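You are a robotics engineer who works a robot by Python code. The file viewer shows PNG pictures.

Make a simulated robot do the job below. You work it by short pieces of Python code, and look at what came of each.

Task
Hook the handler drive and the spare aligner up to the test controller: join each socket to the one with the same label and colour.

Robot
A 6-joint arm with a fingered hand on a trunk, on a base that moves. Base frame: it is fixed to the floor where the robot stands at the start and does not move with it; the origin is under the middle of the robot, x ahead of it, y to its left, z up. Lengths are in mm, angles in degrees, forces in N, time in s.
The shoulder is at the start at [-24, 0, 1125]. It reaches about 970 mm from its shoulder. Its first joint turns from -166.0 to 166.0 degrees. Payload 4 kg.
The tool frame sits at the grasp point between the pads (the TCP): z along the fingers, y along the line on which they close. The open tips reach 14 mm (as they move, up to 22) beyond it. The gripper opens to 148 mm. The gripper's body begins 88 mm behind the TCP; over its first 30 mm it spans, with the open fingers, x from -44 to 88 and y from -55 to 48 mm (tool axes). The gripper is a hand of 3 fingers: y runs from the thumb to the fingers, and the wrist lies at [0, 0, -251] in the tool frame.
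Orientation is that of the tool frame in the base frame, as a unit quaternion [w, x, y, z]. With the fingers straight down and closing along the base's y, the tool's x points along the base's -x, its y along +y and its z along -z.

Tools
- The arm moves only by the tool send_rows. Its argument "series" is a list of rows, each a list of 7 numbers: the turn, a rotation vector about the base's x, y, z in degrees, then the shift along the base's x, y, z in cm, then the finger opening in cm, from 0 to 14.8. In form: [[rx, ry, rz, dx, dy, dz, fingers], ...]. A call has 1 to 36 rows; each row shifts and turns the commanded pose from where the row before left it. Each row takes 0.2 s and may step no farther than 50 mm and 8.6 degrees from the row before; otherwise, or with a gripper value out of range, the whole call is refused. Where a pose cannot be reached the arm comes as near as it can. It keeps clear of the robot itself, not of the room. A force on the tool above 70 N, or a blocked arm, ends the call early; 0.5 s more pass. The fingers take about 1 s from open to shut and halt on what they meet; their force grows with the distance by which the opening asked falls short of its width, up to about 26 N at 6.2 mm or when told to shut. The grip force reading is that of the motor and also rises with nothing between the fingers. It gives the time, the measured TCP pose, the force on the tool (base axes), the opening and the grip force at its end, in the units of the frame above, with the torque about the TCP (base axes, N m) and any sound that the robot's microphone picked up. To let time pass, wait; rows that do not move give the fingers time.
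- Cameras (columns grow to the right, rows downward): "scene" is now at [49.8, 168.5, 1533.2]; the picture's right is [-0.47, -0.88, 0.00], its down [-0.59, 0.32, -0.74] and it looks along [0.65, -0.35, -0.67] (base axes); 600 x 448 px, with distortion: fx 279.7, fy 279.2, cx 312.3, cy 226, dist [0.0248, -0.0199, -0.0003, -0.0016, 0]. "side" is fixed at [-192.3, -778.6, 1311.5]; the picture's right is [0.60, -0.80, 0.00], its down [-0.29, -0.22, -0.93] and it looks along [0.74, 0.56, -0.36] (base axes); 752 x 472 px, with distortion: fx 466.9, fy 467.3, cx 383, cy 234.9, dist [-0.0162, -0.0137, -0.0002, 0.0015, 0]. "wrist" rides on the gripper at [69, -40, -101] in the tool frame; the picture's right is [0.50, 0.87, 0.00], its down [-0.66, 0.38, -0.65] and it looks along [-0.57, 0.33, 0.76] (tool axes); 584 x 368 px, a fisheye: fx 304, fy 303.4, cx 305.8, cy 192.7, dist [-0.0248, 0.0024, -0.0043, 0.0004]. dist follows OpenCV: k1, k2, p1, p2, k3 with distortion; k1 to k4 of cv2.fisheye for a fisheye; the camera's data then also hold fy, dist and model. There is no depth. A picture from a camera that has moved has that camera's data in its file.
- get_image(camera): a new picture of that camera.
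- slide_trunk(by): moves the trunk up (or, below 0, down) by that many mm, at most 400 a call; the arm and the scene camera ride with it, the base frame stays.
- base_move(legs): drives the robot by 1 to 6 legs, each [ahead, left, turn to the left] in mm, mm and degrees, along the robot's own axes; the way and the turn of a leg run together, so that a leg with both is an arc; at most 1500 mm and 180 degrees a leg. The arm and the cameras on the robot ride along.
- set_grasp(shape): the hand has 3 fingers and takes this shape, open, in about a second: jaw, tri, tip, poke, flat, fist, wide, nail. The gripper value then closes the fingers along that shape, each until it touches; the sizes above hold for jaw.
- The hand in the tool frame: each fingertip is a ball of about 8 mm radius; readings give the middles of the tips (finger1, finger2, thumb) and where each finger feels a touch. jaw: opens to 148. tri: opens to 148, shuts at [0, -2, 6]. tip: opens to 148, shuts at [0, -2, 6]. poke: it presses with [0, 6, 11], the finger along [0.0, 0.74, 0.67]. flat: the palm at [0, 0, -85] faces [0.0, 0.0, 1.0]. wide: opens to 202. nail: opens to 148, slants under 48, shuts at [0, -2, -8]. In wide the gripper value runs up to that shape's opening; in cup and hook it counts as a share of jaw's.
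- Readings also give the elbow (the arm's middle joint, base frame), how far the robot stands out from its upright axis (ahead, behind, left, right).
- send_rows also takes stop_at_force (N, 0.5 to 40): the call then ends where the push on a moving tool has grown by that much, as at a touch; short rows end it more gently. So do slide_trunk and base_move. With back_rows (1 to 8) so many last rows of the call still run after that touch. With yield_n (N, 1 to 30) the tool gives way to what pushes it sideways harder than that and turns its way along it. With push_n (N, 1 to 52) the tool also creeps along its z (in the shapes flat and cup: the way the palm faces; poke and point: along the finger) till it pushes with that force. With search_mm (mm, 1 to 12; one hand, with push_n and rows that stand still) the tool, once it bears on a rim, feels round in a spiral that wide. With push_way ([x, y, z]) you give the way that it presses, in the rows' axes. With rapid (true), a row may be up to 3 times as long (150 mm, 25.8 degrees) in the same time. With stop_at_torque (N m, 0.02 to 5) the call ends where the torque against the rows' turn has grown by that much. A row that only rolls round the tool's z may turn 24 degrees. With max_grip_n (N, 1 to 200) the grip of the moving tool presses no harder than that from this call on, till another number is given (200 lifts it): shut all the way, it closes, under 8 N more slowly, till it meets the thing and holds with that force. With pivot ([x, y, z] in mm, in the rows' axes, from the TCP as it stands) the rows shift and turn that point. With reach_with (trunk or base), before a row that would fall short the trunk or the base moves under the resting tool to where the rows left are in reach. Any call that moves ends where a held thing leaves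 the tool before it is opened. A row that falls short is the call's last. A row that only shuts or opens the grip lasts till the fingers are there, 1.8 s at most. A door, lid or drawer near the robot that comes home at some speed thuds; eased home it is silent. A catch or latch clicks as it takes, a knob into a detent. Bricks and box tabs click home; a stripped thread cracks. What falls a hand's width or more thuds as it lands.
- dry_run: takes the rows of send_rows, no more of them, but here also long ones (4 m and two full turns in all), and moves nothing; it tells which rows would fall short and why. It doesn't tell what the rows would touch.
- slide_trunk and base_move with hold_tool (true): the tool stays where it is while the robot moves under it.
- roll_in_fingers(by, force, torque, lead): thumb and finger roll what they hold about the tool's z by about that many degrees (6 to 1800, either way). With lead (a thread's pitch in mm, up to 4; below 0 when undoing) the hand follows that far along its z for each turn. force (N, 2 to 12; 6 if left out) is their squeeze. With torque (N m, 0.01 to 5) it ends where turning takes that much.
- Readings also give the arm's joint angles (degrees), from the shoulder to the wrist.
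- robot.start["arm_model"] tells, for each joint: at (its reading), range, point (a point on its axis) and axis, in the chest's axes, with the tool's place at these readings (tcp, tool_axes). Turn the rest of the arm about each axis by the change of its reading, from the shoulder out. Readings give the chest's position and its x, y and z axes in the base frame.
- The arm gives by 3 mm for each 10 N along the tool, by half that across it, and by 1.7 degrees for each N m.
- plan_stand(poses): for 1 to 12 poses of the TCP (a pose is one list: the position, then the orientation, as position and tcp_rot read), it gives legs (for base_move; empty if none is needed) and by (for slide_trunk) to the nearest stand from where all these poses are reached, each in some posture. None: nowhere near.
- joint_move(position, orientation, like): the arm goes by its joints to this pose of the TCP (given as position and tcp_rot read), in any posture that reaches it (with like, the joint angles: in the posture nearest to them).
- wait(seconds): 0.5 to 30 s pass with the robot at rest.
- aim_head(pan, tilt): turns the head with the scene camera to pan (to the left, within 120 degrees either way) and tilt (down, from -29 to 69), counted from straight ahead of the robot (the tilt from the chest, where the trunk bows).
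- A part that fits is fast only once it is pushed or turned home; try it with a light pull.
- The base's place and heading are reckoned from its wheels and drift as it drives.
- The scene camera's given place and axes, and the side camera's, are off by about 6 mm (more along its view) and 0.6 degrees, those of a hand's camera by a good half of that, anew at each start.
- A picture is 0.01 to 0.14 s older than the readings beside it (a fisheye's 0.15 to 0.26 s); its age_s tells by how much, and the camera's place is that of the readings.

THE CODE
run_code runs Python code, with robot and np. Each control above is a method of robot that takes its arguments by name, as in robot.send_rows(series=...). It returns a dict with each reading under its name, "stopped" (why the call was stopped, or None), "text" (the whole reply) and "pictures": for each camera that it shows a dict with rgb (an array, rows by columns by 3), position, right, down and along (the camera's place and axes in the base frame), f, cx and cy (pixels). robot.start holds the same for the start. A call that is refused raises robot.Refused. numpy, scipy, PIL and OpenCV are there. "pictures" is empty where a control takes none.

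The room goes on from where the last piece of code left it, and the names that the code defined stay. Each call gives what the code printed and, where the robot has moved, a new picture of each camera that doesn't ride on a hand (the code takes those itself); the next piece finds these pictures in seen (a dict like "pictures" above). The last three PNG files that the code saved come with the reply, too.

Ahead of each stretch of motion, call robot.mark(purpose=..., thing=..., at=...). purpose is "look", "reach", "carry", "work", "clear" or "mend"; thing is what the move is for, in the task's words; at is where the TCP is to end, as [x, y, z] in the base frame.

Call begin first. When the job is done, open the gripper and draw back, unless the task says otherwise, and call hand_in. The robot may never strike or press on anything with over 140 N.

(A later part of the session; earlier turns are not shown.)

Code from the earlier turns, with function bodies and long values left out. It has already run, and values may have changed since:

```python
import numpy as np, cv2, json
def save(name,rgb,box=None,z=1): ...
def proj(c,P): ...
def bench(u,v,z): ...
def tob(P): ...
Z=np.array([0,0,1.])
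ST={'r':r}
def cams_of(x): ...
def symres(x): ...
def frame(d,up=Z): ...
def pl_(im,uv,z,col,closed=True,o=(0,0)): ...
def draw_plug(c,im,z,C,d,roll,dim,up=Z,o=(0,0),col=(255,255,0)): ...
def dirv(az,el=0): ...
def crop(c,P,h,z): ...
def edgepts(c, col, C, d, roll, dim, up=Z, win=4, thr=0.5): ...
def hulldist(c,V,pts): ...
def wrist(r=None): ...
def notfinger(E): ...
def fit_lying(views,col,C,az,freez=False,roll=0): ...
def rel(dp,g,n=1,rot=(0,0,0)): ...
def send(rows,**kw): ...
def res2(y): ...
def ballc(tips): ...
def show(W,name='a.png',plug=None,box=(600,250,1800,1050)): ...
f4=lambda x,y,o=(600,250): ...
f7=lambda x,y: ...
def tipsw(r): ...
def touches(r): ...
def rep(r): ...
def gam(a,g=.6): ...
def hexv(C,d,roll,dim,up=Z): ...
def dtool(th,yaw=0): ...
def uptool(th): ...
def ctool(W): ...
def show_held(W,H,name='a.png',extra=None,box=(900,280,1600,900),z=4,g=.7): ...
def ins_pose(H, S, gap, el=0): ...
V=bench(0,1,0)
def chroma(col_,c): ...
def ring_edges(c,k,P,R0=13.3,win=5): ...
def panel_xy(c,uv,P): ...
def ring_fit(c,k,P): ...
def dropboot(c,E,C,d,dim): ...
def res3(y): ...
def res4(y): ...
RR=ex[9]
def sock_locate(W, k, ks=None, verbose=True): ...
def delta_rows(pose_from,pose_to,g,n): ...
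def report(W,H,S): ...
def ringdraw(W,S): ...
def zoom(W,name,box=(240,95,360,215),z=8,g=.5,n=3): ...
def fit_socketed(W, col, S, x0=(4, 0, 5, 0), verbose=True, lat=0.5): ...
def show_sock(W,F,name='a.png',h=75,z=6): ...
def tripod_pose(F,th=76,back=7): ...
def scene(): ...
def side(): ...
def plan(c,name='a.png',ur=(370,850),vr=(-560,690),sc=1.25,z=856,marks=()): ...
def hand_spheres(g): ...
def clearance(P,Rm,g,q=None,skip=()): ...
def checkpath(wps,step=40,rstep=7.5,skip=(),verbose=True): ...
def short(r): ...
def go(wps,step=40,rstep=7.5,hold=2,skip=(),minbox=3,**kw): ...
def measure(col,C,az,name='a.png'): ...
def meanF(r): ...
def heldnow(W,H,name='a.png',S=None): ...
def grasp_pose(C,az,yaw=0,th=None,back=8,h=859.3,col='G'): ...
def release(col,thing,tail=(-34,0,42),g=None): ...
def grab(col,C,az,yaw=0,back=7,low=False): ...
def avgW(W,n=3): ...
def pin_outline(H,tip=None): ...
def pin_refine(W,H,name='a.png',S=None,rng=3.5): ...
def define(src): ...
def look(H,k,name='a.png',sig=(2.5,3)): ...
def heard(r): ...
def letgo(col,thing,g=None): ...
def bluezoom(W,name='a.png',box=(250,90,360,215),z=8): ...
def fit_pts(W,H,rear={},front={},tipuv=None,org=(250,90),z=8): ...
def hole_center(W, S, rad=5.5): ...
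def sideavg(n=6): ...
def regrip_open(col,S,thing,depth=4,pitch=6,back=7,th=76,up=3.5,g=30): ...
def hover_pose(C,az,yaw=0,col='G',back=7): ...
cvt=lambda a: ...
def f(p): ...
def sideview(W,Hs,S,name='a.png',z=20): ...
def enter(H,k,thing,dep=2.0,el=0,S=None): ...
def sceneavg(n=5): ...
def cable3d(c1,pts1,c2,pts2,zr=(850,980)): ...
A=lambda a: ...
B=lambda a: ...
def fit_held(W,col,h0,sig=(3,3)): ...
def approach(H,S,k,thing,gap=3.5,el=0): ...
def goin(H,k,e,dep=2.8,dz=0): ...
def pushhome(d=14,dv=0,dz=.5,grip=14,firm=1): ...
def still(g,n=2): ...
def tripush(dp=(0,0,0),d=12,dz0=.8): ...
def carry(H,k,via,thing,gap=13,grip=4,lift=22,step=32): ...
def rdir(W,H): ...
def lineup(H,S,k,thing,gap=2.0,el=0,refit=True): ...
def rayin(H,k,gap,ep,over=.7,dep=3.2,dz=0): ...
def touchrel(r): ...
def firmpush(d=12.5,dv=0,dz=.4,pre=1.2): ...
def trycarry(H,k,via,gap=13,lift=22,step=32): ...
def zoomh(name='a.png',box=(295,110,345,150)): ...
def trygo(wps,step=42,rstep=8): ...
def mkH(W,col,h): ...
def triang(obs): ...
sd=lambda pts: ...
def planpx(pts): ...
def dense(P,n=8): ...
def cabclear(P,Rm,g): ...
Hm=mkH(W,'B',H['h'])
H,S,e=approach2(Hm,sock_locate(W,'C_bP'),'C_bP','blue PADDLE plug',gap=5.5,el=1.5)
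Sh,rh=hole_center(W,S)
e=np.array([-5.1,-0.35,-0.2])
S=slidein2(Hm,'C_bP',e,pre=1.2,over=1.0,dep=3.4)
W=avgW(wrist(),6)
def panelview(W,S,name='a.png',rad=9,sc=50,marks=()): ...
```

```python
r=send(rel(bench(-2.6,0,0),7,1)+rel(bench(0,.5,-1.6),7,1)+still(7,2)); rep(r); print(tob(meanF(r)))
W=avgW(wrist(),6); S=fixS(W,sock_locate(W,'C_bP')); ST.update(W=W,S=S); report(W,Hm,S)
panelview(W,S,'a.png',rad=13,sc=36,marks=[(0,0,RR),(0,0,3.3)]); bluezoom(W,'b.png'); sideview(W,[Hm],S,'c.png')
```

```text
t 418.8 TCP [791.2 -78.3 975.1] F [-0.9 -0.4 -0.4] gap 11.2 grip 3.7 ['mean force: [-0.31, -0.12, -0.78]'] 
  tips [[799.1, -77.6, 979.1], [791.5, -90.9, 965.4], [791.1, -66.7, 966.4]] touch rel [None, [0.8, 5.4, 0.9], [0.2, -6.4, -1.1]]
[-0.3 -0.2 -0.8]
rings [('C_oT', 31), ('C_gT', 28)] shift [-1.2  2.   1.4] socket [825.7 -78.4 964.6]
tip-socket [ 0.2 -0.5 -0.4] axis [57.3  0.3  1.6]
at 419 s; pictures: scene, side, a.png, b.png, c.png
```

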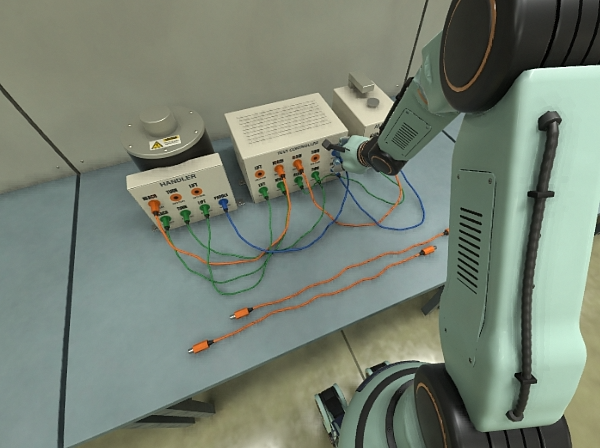

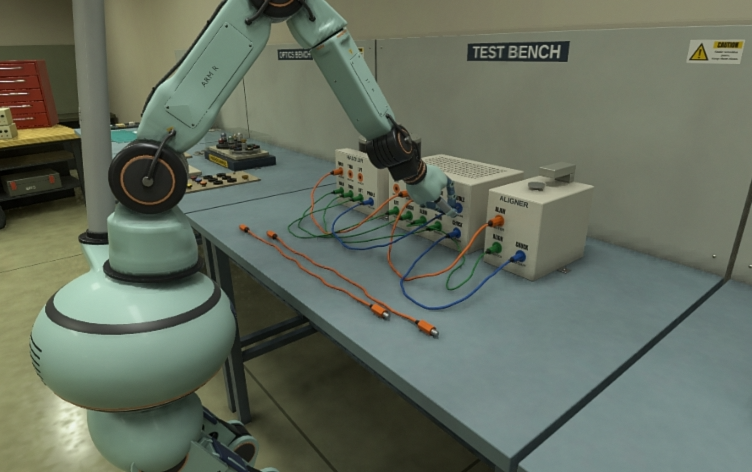

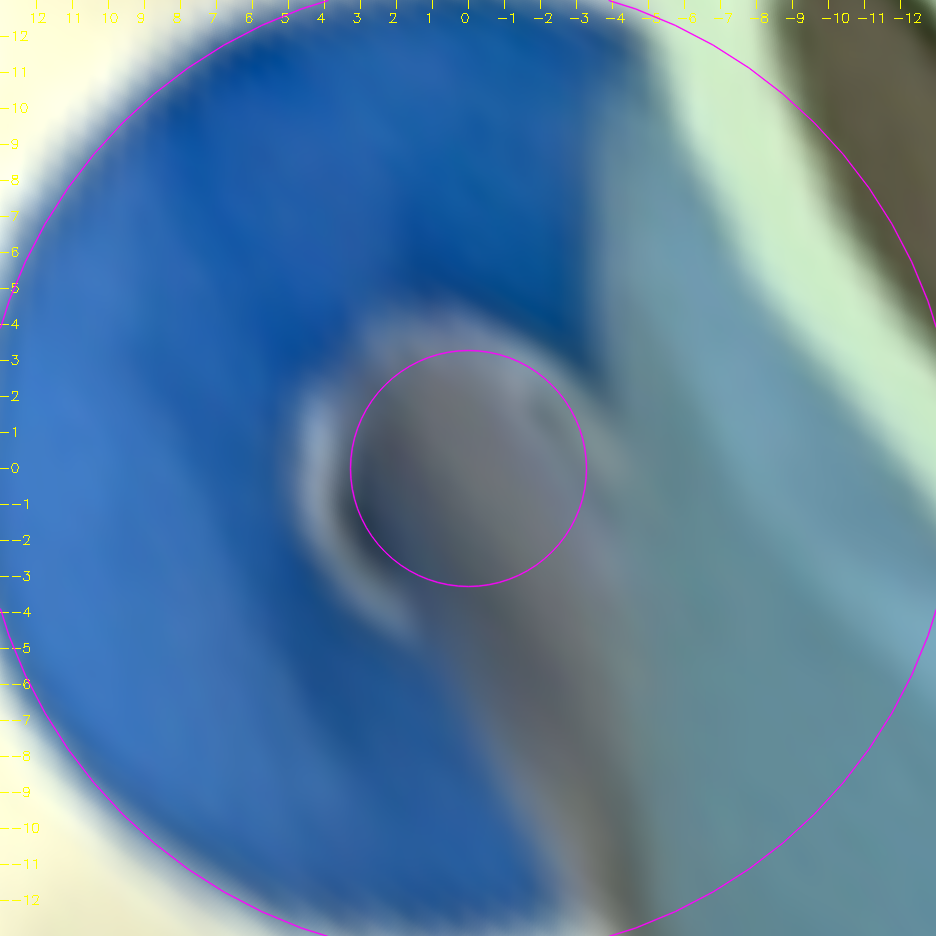

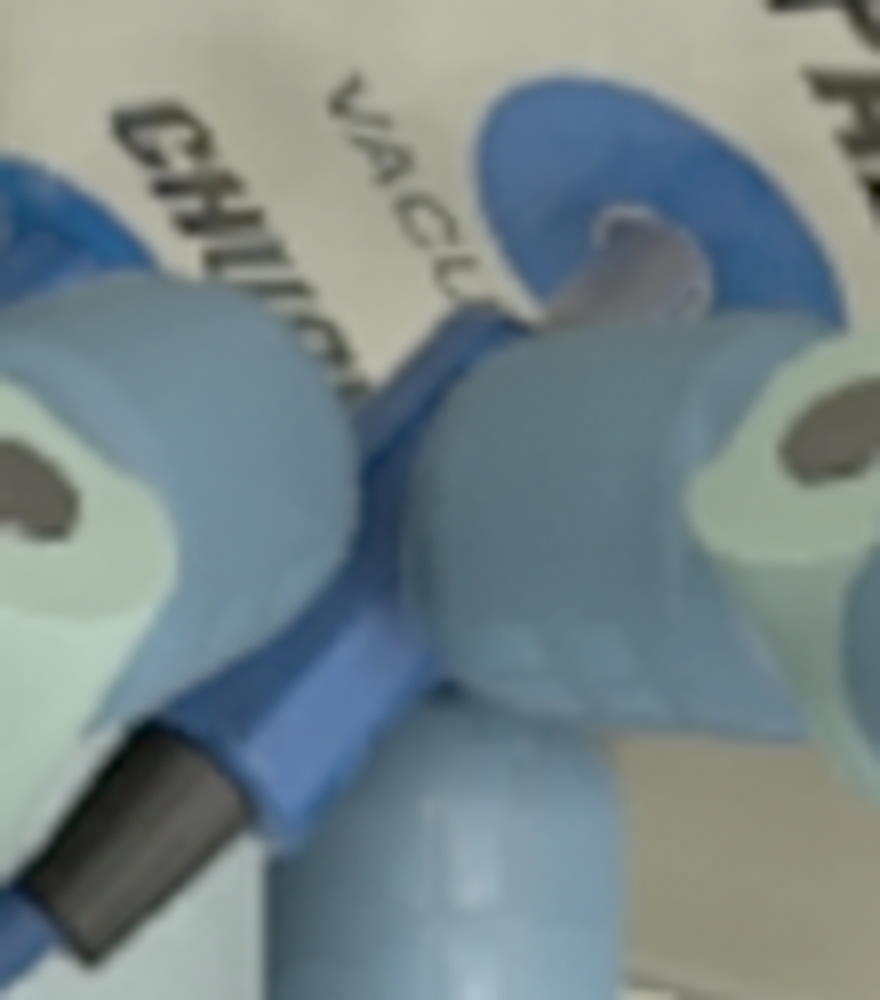

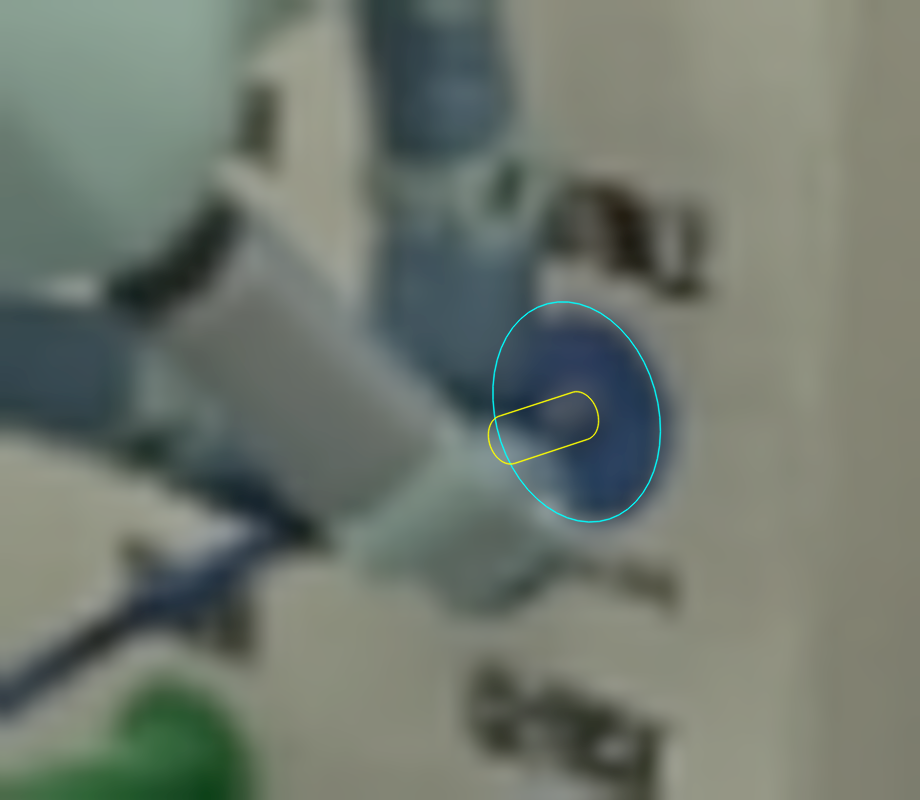

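```python
r=send(rel(bench(0,-.4,-1.4),7,1)+still(7,1)+rel(bench(1.6,0,0),7,2)+still(7,2)); rep(r); print(tob(meanF(r)))
W=avgW(wrist(),6); S=fixS(W,sock_locate(W,'C_bP')); ST.update(W=W,S=S); report(W,Hm,S)
panelview(W,S,'a.png',rad=13,sc=36,marks=[(0,0,RR),(0,0,3.3)]); bluezoom(W,'b.png'); overlay(W,'B',S,[(1.5,0,2),(1.5,0,8)],'c.png',z=8,h=60)
```

```text
t 420.1 TCP [792.4 -78.8 973.1] F [-0.5  0.1  0.6] gap 11.4 grip 2.7 ['mean force: [-1.25, 0.12, 0.21]'] 
  tips [[800.3, -78.1, 977.1], [792.8, -92.5, 963.5], [792.0, -66.1, 963.6]] touch rel [[5.1, -0.2, -7.3], [-0.1, 6.0, 0.3], [0.4, -6.8, 1.2]]
[-1.2 -0.2  0.2]
rings [('C_oT', 31), ('C_gT', 29)] shift [-0.5  1.8  2.2] socket [826.4 -78.6 965.3]
tip-socket [ 1.3 -0.7 -3.2] axis [57.3  0.2  1.7]
at 420 s; pictures: scene, side, a.png, b.png, c.png
```

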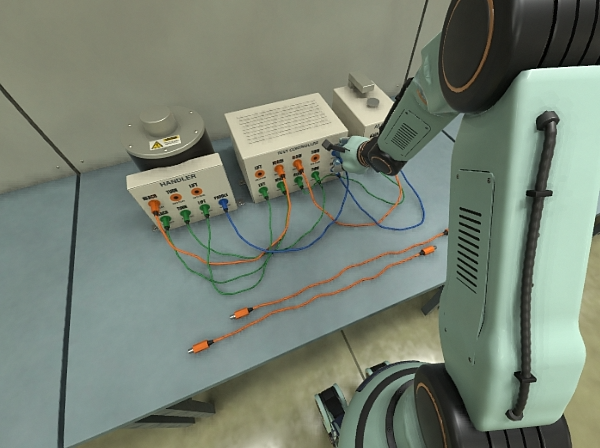

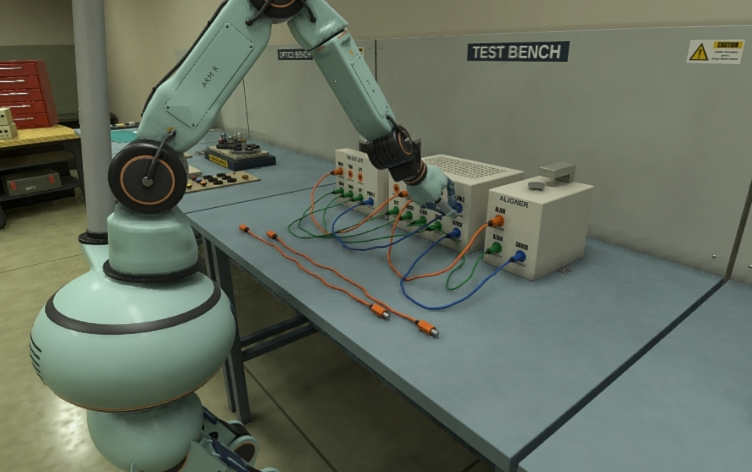

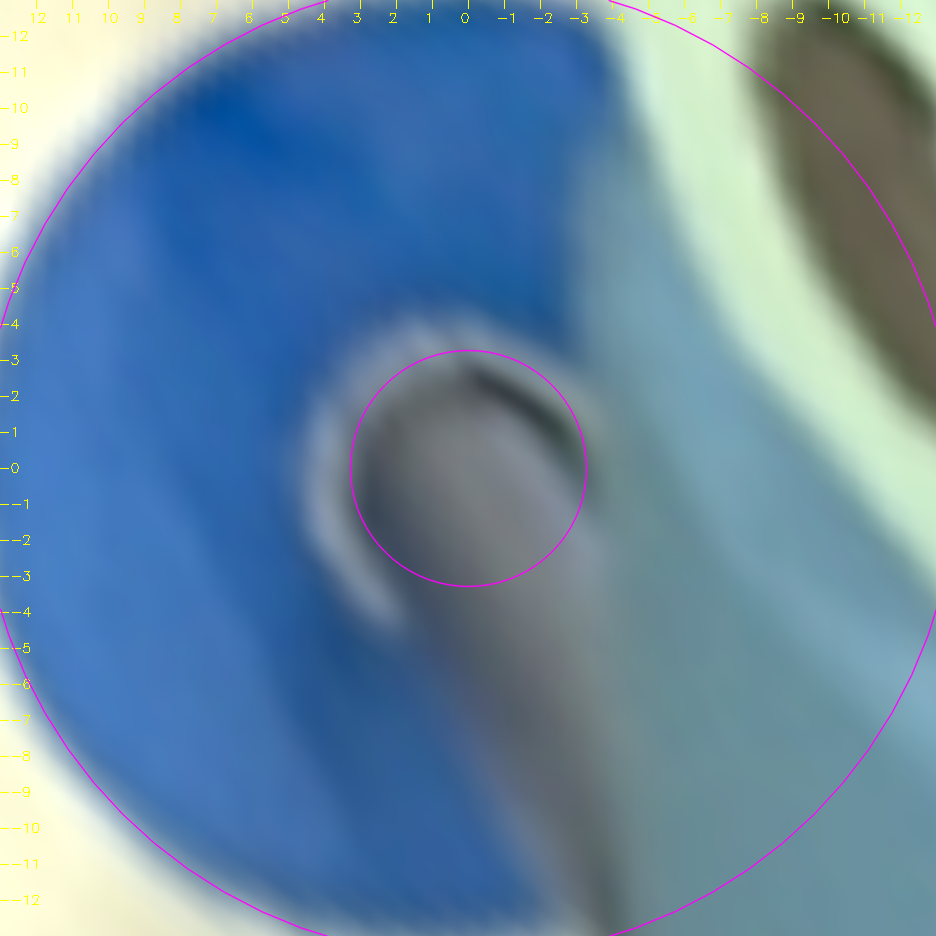

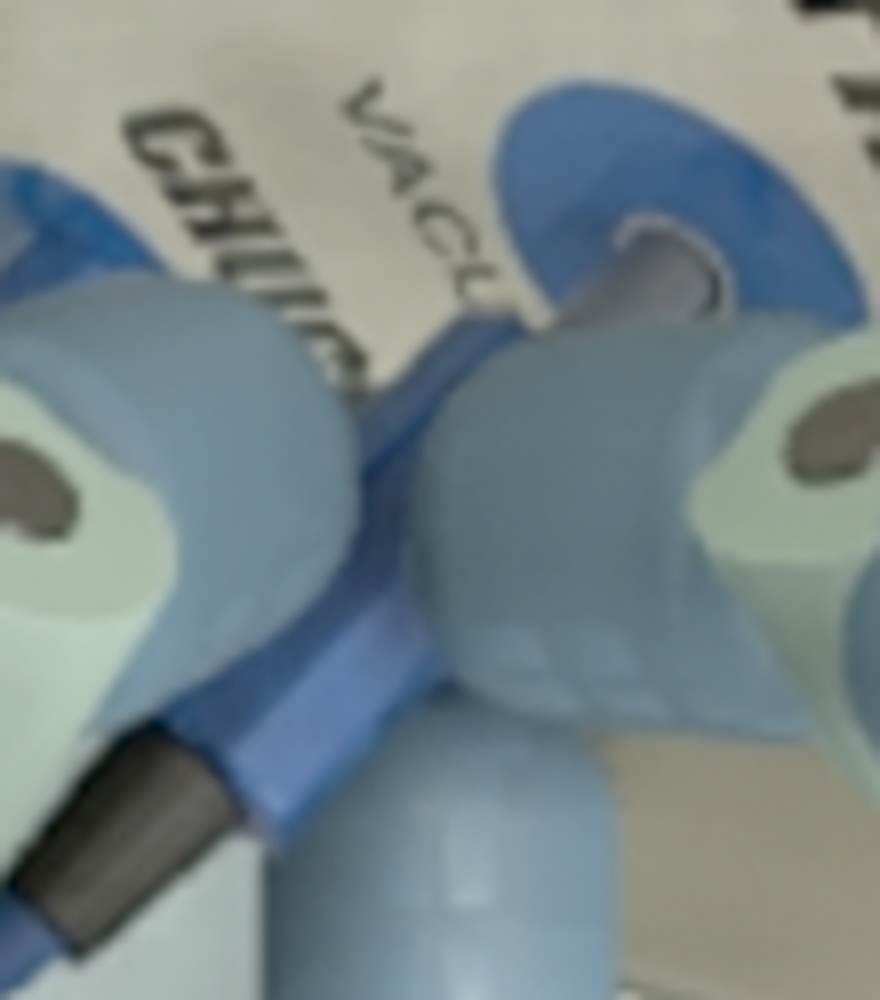

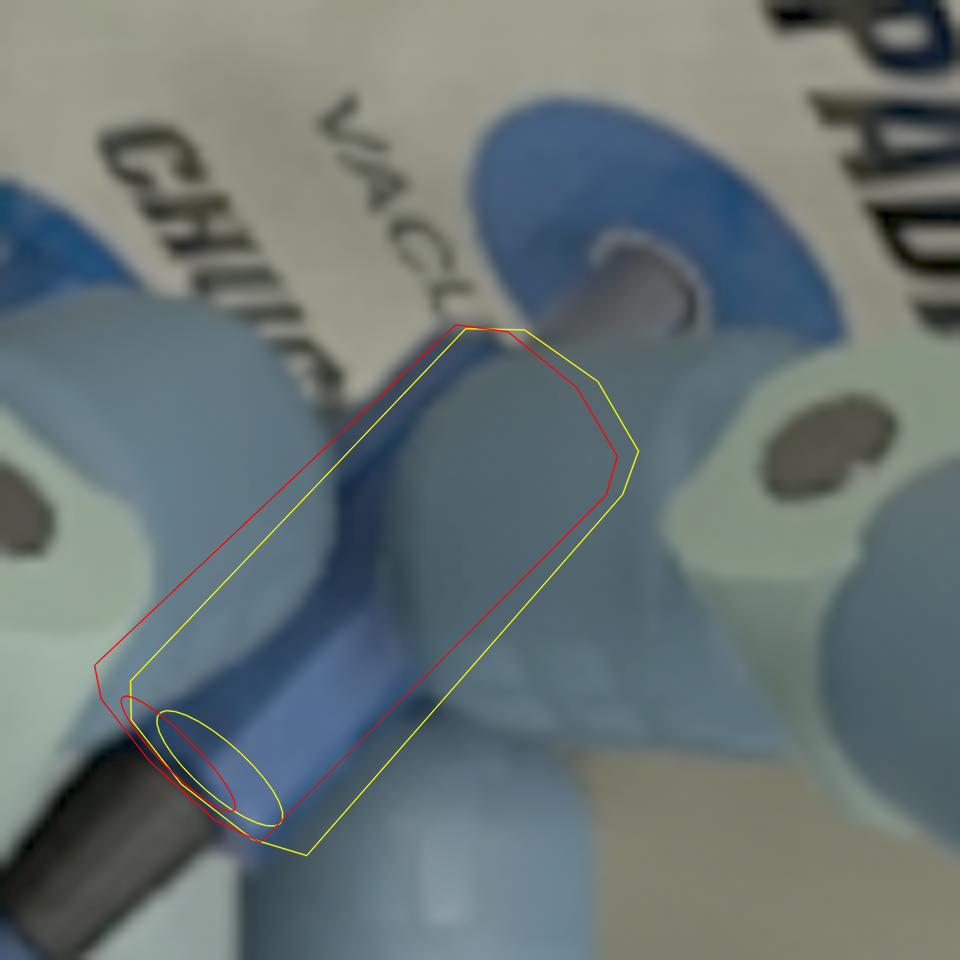

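```python
r=send(rel(bench(1.4,0,.4),7,1)+rel(bench(1.4,0,.9),7,1)+rel(bench(1.5,0,.9),7,1)+rel(bench(1.7,0,.4),7,1)+still(7,2),max_grip_n=4.5,stop_at_force=6); rep(r); print(tob(meanF(r)))
W=avgW(wrist(),4); S=fixS(W,sock_locate(W,'C_bP')); ST.update(W=W,S=S); report(W,Hm,S)
bluezoom(W,'b.png'); overlay(W,'B',S+bench(0,.3,-.4),[(5.5,0,2),(5.5,0,7)],'c.png',z=8,h=60)
```

```text
t 421.6 TCP [797.8 -79.1 975.9] F [-3.1 -0.4 -0.5] gap 10.5 grip 4.3 ['mean force: [-3.74, 1.32, -0.13]'] 
  tips [[804.7, -78.6, 978.8], [798.1, -92.9, 966.3], [798.4, -68.5, 966.6]] touch rel [[3.5, 0.8, -8.0], [0.2, 6.7, 0.7], [-1.3, -5.3, 0.5]]
[-3.9  0.4 -0.1]
rings [('C_oT', 33), ('C_gT', 25)] shift [0.4 1.3 1.6] socket [827.4 -79.1 964.8]
tip-socket [ 6.1 -1.7 -0.7] axis [57.3  0.2  1.6]
at 422 s; pictures: scene, side, b.png, c.png
```

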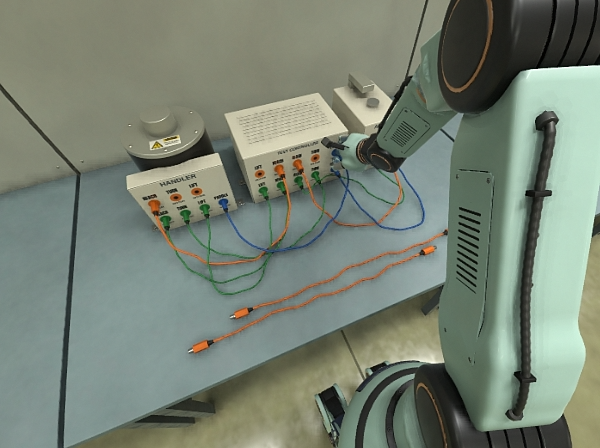

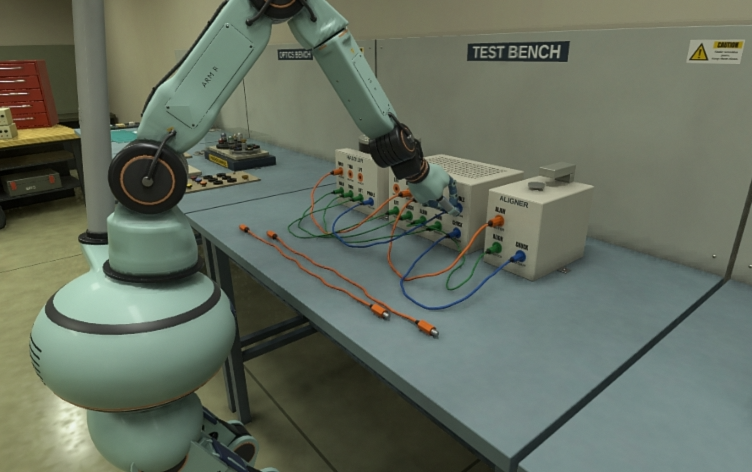

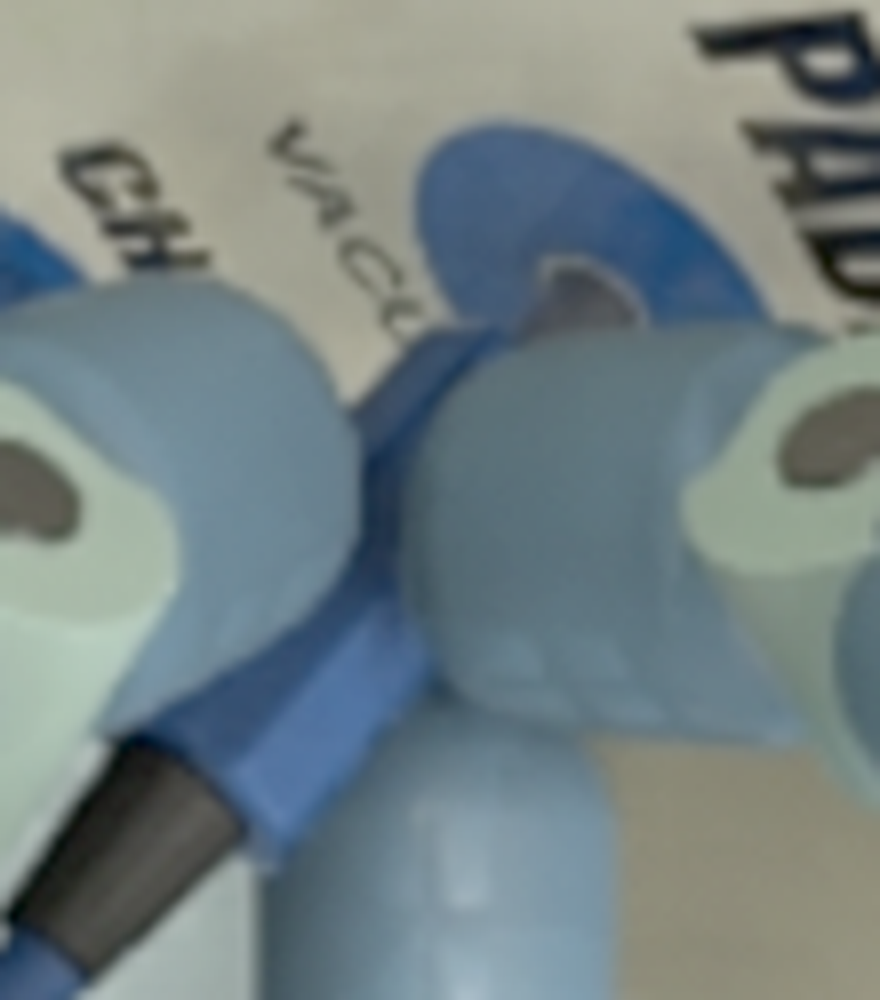

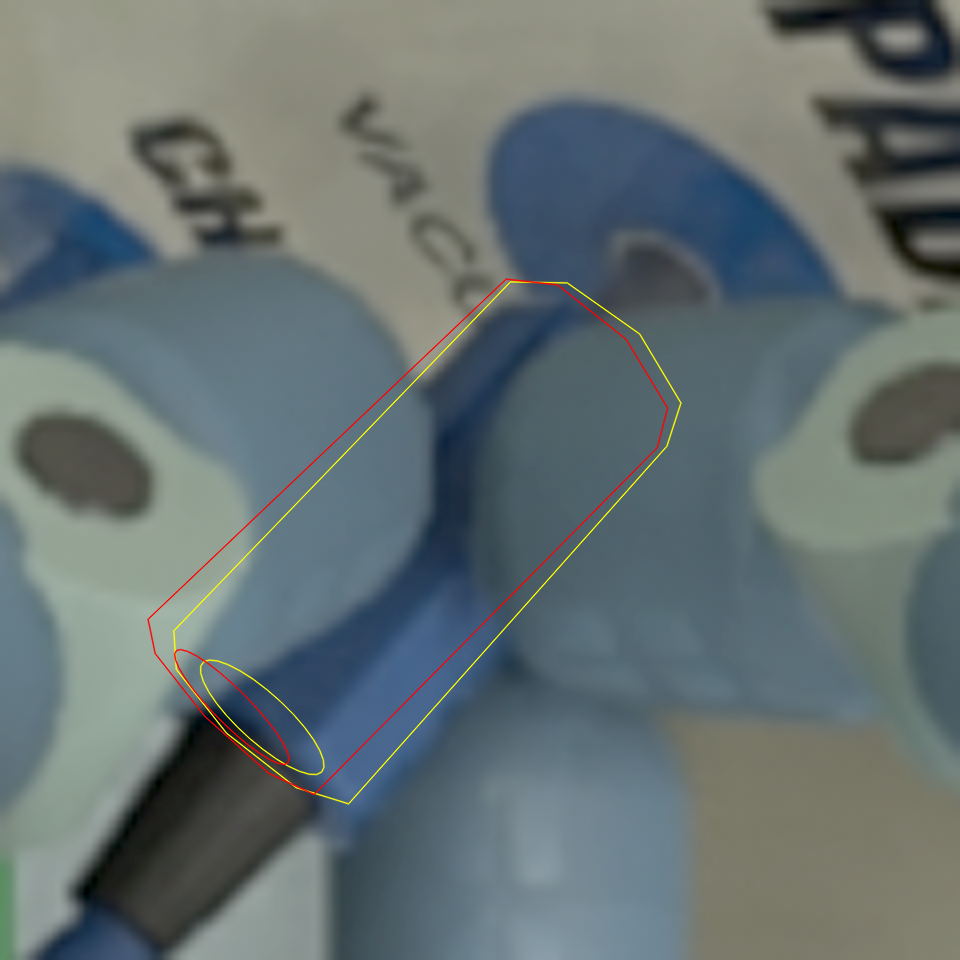

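```python
r=send(rel(bench(3.2,.3,-.3),7,3)+still(7,2),max_grip_n=5.5,stop_at_force=4); rep(r); print(tob(meanF(r)))
W=avgW(wrist(),4); S=fixS(W,sock_locate(W,'C_bP')); ST.update(W=W,S=S); report(W,Hm,S)
bluezoom(W,'b.png'); overlay(W,'B',S+bench(0,0,-.3),[(5.5,0,2),(7,0,0)],'c.png',z=8,h=60)
```

```text
t 423.0 TCP [799.3 -79.5 975.2] F [-3.   0.6  1. ] gap 11.3 grip 5.1 ['mean force: [-8.03, 1.56, 0.47]'] stopped in row 5: the force on the tool changed by as much as was asked; the commanded pose now lies on the row's line, as far along as the tool got
  tips [[804.8, -79.4, 977.8], [799.9, -93.3, 966.3], [797.9, -67.9, 966.3]] touch rel [[5.6, 1.7, -7.3], [-0.4, 6.7, 0.1], [1.1, -6.1, 0.5]]
[-8.2 -0.4  0.5]
rings [('C_oT', 35), ('C_gT', 23)] shift [-1.3  1.2  1.5] socket [825.6 -79.2 964.7]
tip-socket [ 8.1 -0.6  1.3] axis [57.3  0.2  1.8]
at 423 s; pictures: scene, side, b.png, c.png
```

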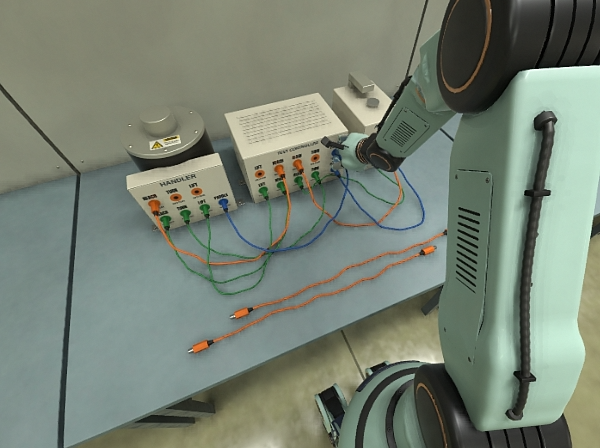

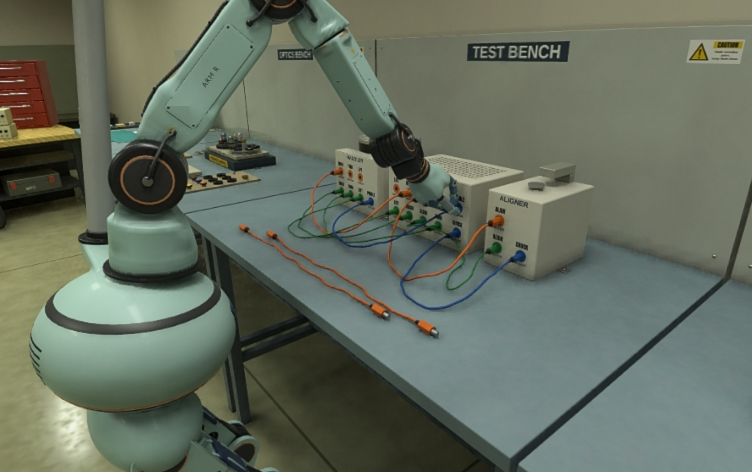

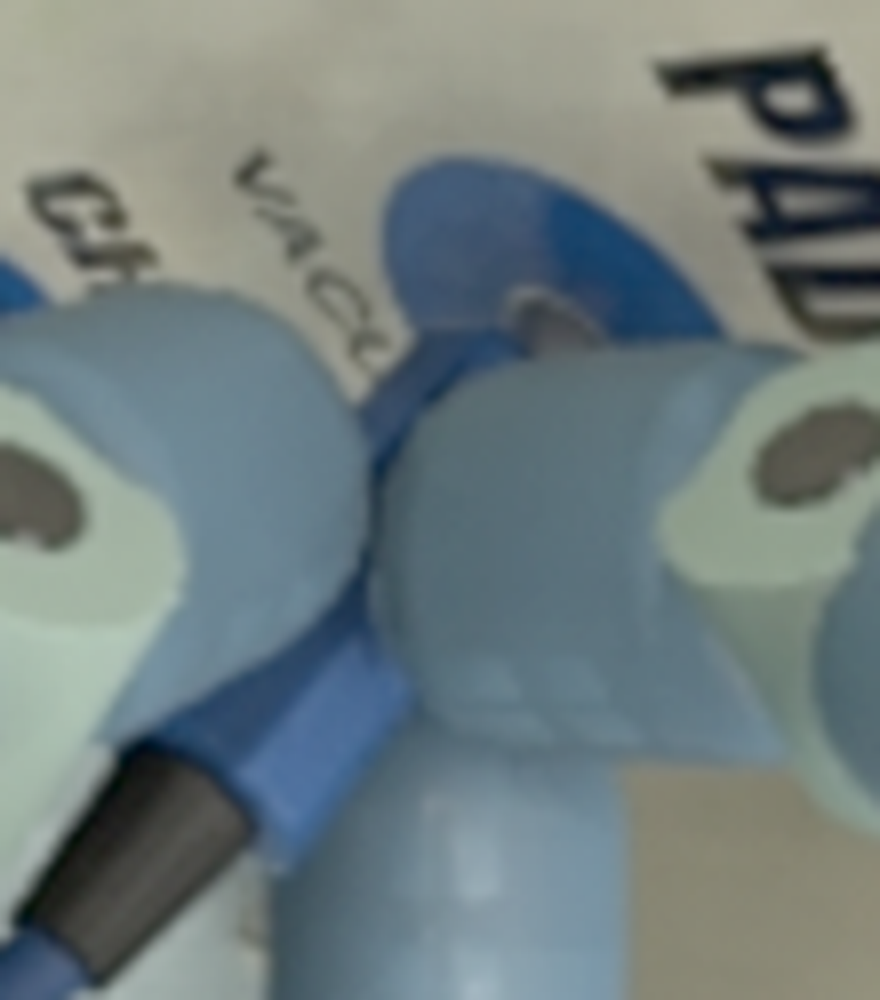

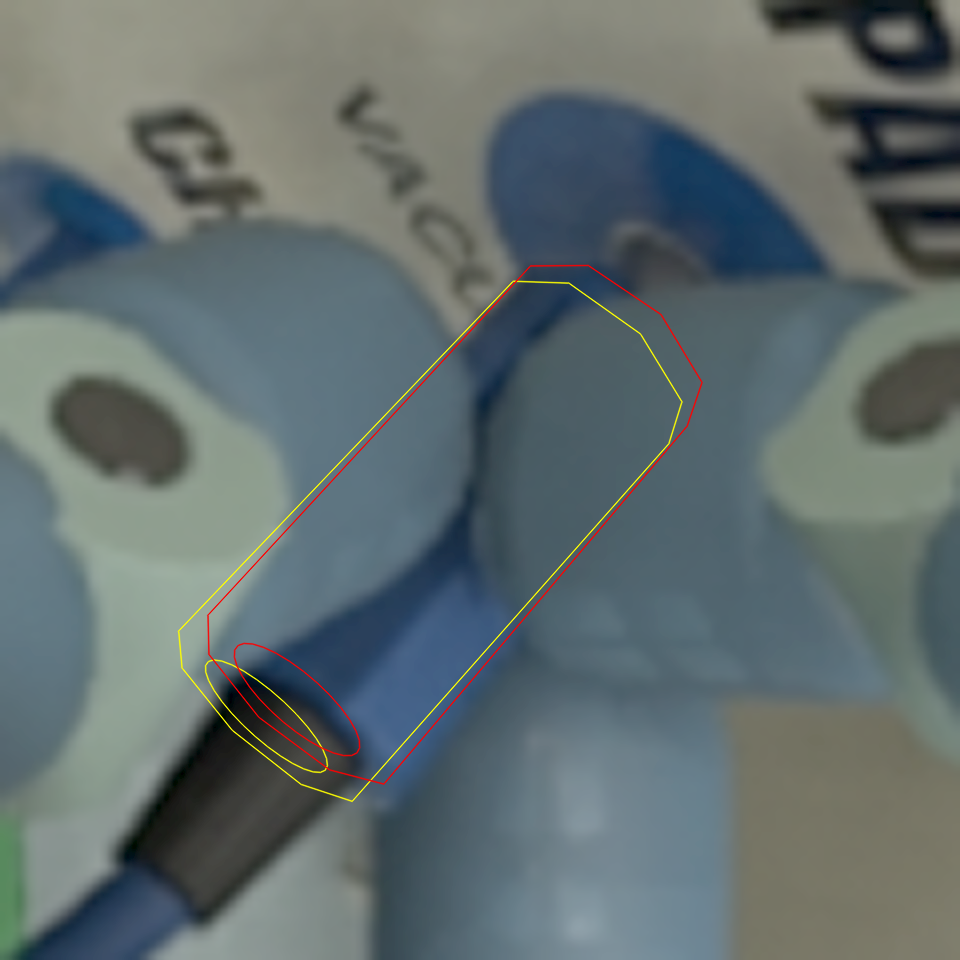

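```python
r=send(rel(bench(1,0,.4),0,1)+rel(bench(8.5,0,.3),0,5)+still(0,2),max_grip_n=10,stop_at_force=8); rep(r); print(tob(meanF(r)))
W=avgW(wrist(),4); S=fixS(W,sock_locate(W,'C_bP')); ST.update(W=W,S=S)
bluezoom(W,'b.png'); overlay(W,'B',S+bench(0,0,-.3),[(13,0,0),(7,0,0)],'c.png',z=8,h=60)
```

```text
t 424.7 TCP [804.2 -79.  977.6] F [1.3 0.5 4.4] gap 9.0 grip 9.6 [] stopped in row 6: the force on the tool changed by as much as was asked; the commanded pose now lies on the row's line, as far along as the tool got
  tips [[806.4, -79.7, 979.7], [806.5, -90.0, 972.3], [804.6, -69.8, 971.4]] touch rel [None, [1.7, 4.5, -3.8], [1.8, -5.0, -1.7]]
[1.3 0.5 4.4]
rings [('C_oT', 39)] shift [-0.1  1.   0.4] socket [826.8 -79.5 963.5]
at 425 s; pictures: scene, side, b.png, c.png
```

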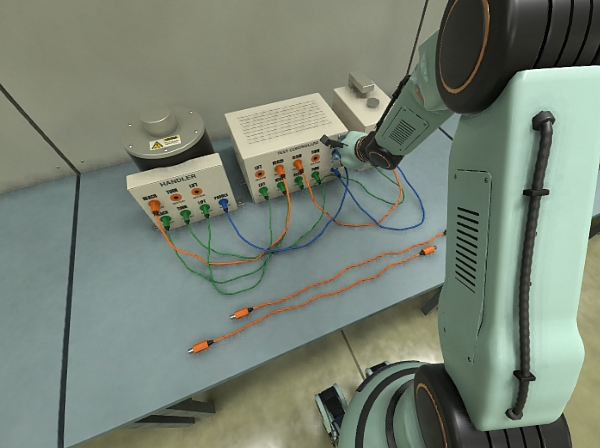

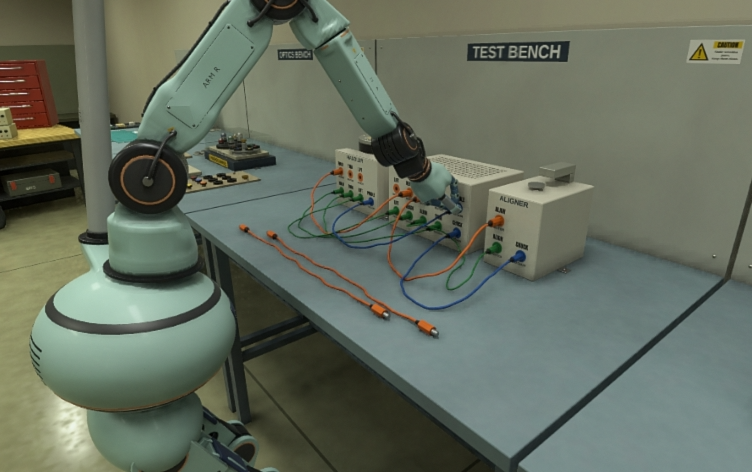

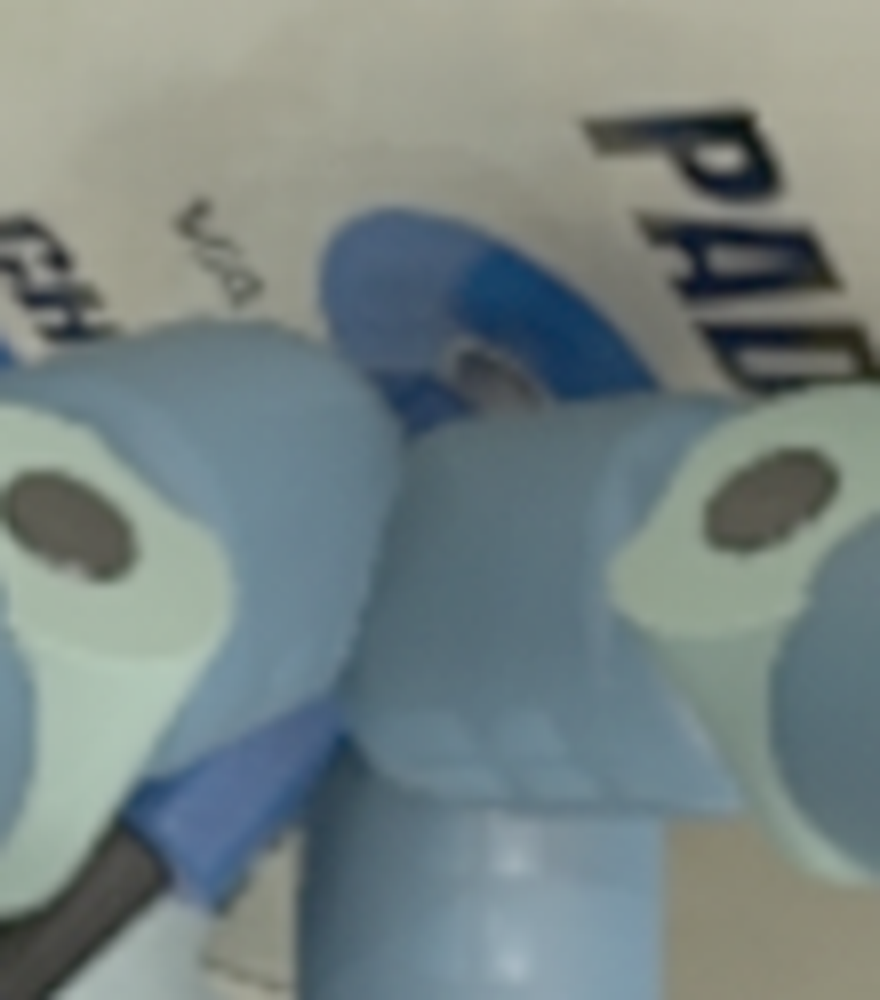

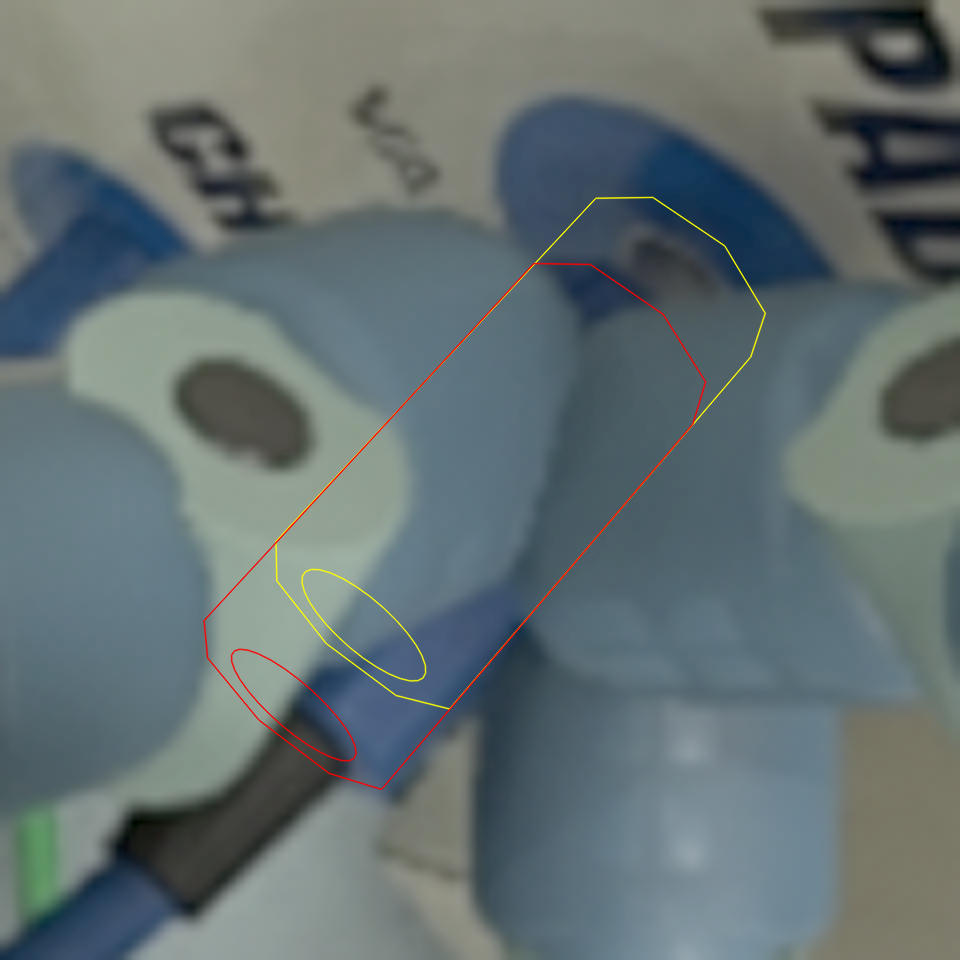

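```python
W=regrip_open('B',bench(826.8,-78.6,965.2),'blue PADDLE plug',depth=7,pitch=2,th=74,up=0,g=26)
S=fixS(W,sock_locate(W,'C_bP')); ST['S']=S; print(tob(S))
bluezoom(W,'b.png',box=(230,80,380,230),z=6); overlay(W,'B',S,[(7,0,2),(7,0,6)],'c.png',z=8,h=60)
```

```text
t 426.9 TCP [792.  -78.6 966. ] F [ 0.2 -0.  -0.8] gap 25.5 grip 0.1 ['mean force: [0.06, 0.04, 0.2]'] 
  tips [[803.7, -79.4, 984.5], [794.6, -97.7, 954.5], [794.7, -60.7, 954.1]] touch rel [None, None, None]
rings [('C_oT', 36), ('C_gT', 47)] shift [-0.8  0.7  1.4] socket [826.1 -79.8 964.5]
[826.6 -80.  964.3]
at 427 s; pictures: scene, side, b.png, c.png
```

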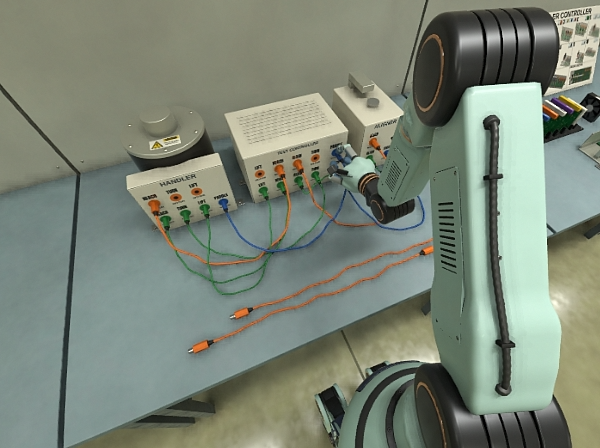

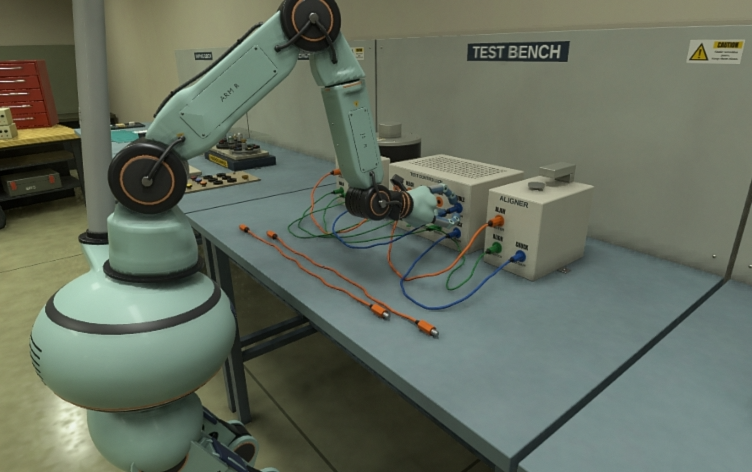

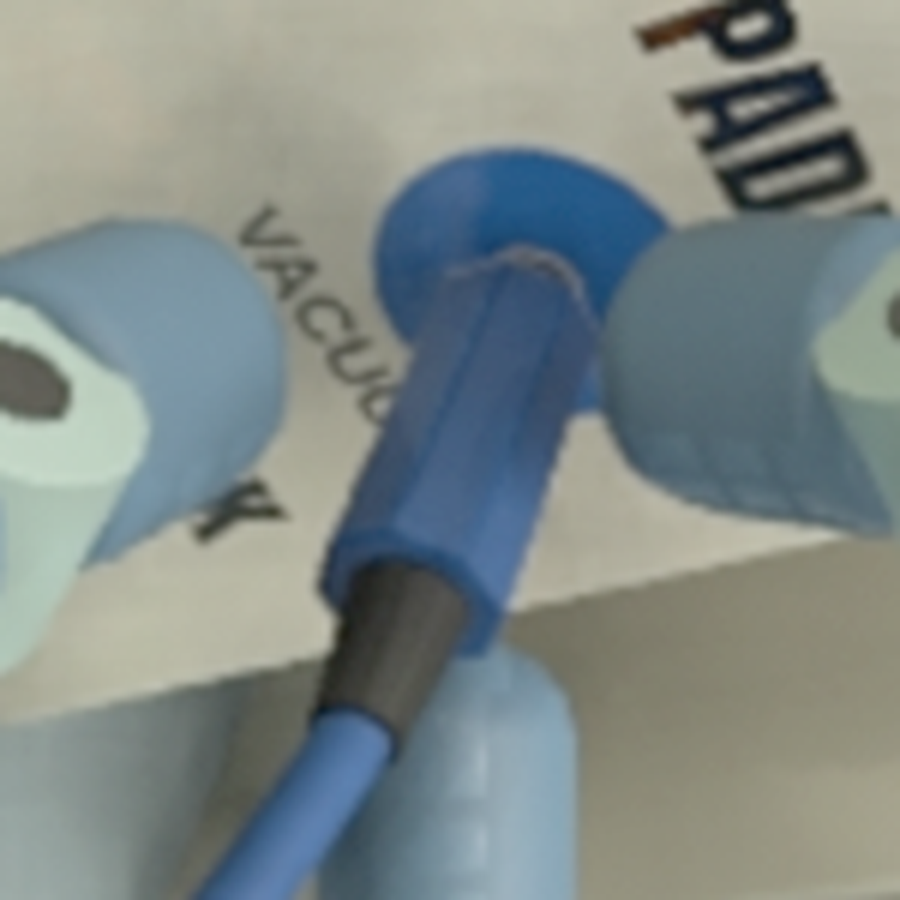

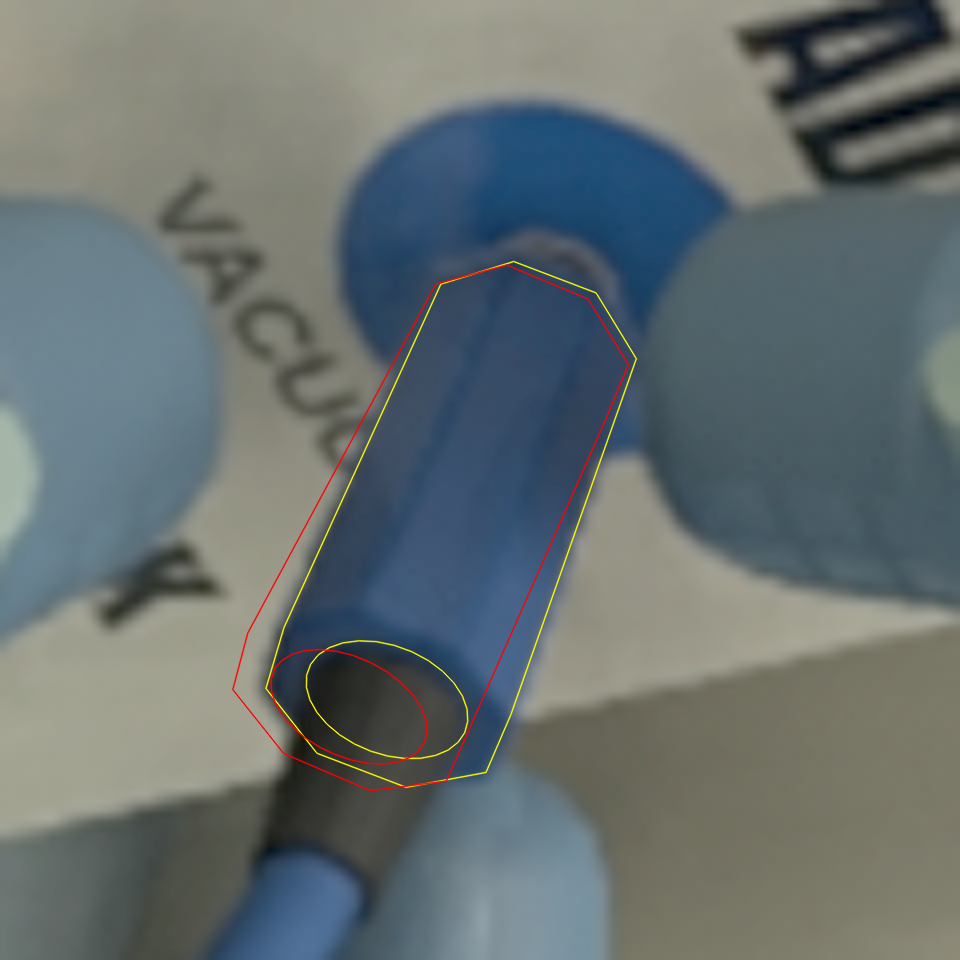

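```python
d=dirv(0,2); F={'C':S+d*(7-13-14.5),'d':d}; Pt,Rt=tripod_pose(F,74,7); dp=tob(Pt-W['pose'][0]); print(dp)
r=tripush((float(np.clip(dp[0],-2,2)),float(dp[1]),float(dp[2])+.7),d=12,dz0=.6)
```

```text
[ 1.  -0.3 -0.8]
t 428.1 TCP [793.  -78.9 966.1] F [ 1.5 -0.6  1.9] gap 10.0 grip 3.0 ['mean force: [0.05, 0.13, 0.26]'] 
  tips [[802.3, -79.9, 978.3], [797.2, -89.5, 958.3], [796.5, -67.4, 957.9]] touch rel [[0.7, 1.0, -7.3], [-0.3, 4.4, 3.8], [0.3, -4.9, 4.6]]
F [0.  0.1 0.3]
t 430.2 TCP [800.6 -79.7 966.7] F [-11.9   1.    3.4] gap 11.0 grip 17.8 ['mean force: [-10.82, 3.65, 3.41]', 'heard: snap'] 
  tips [[808.4, -80.1, 975.8], [803.5, -89.3, 960.1], [804.4, -69.7, 959.8]] touch rel [[0.2, 0.8, -3.4], [0.4, 2.7, 2.3], [-1.0, -3.9, 3.5]]
F [-11.4   0.9   3.4]
at 430 s; pictures: scene, side, b.png
```

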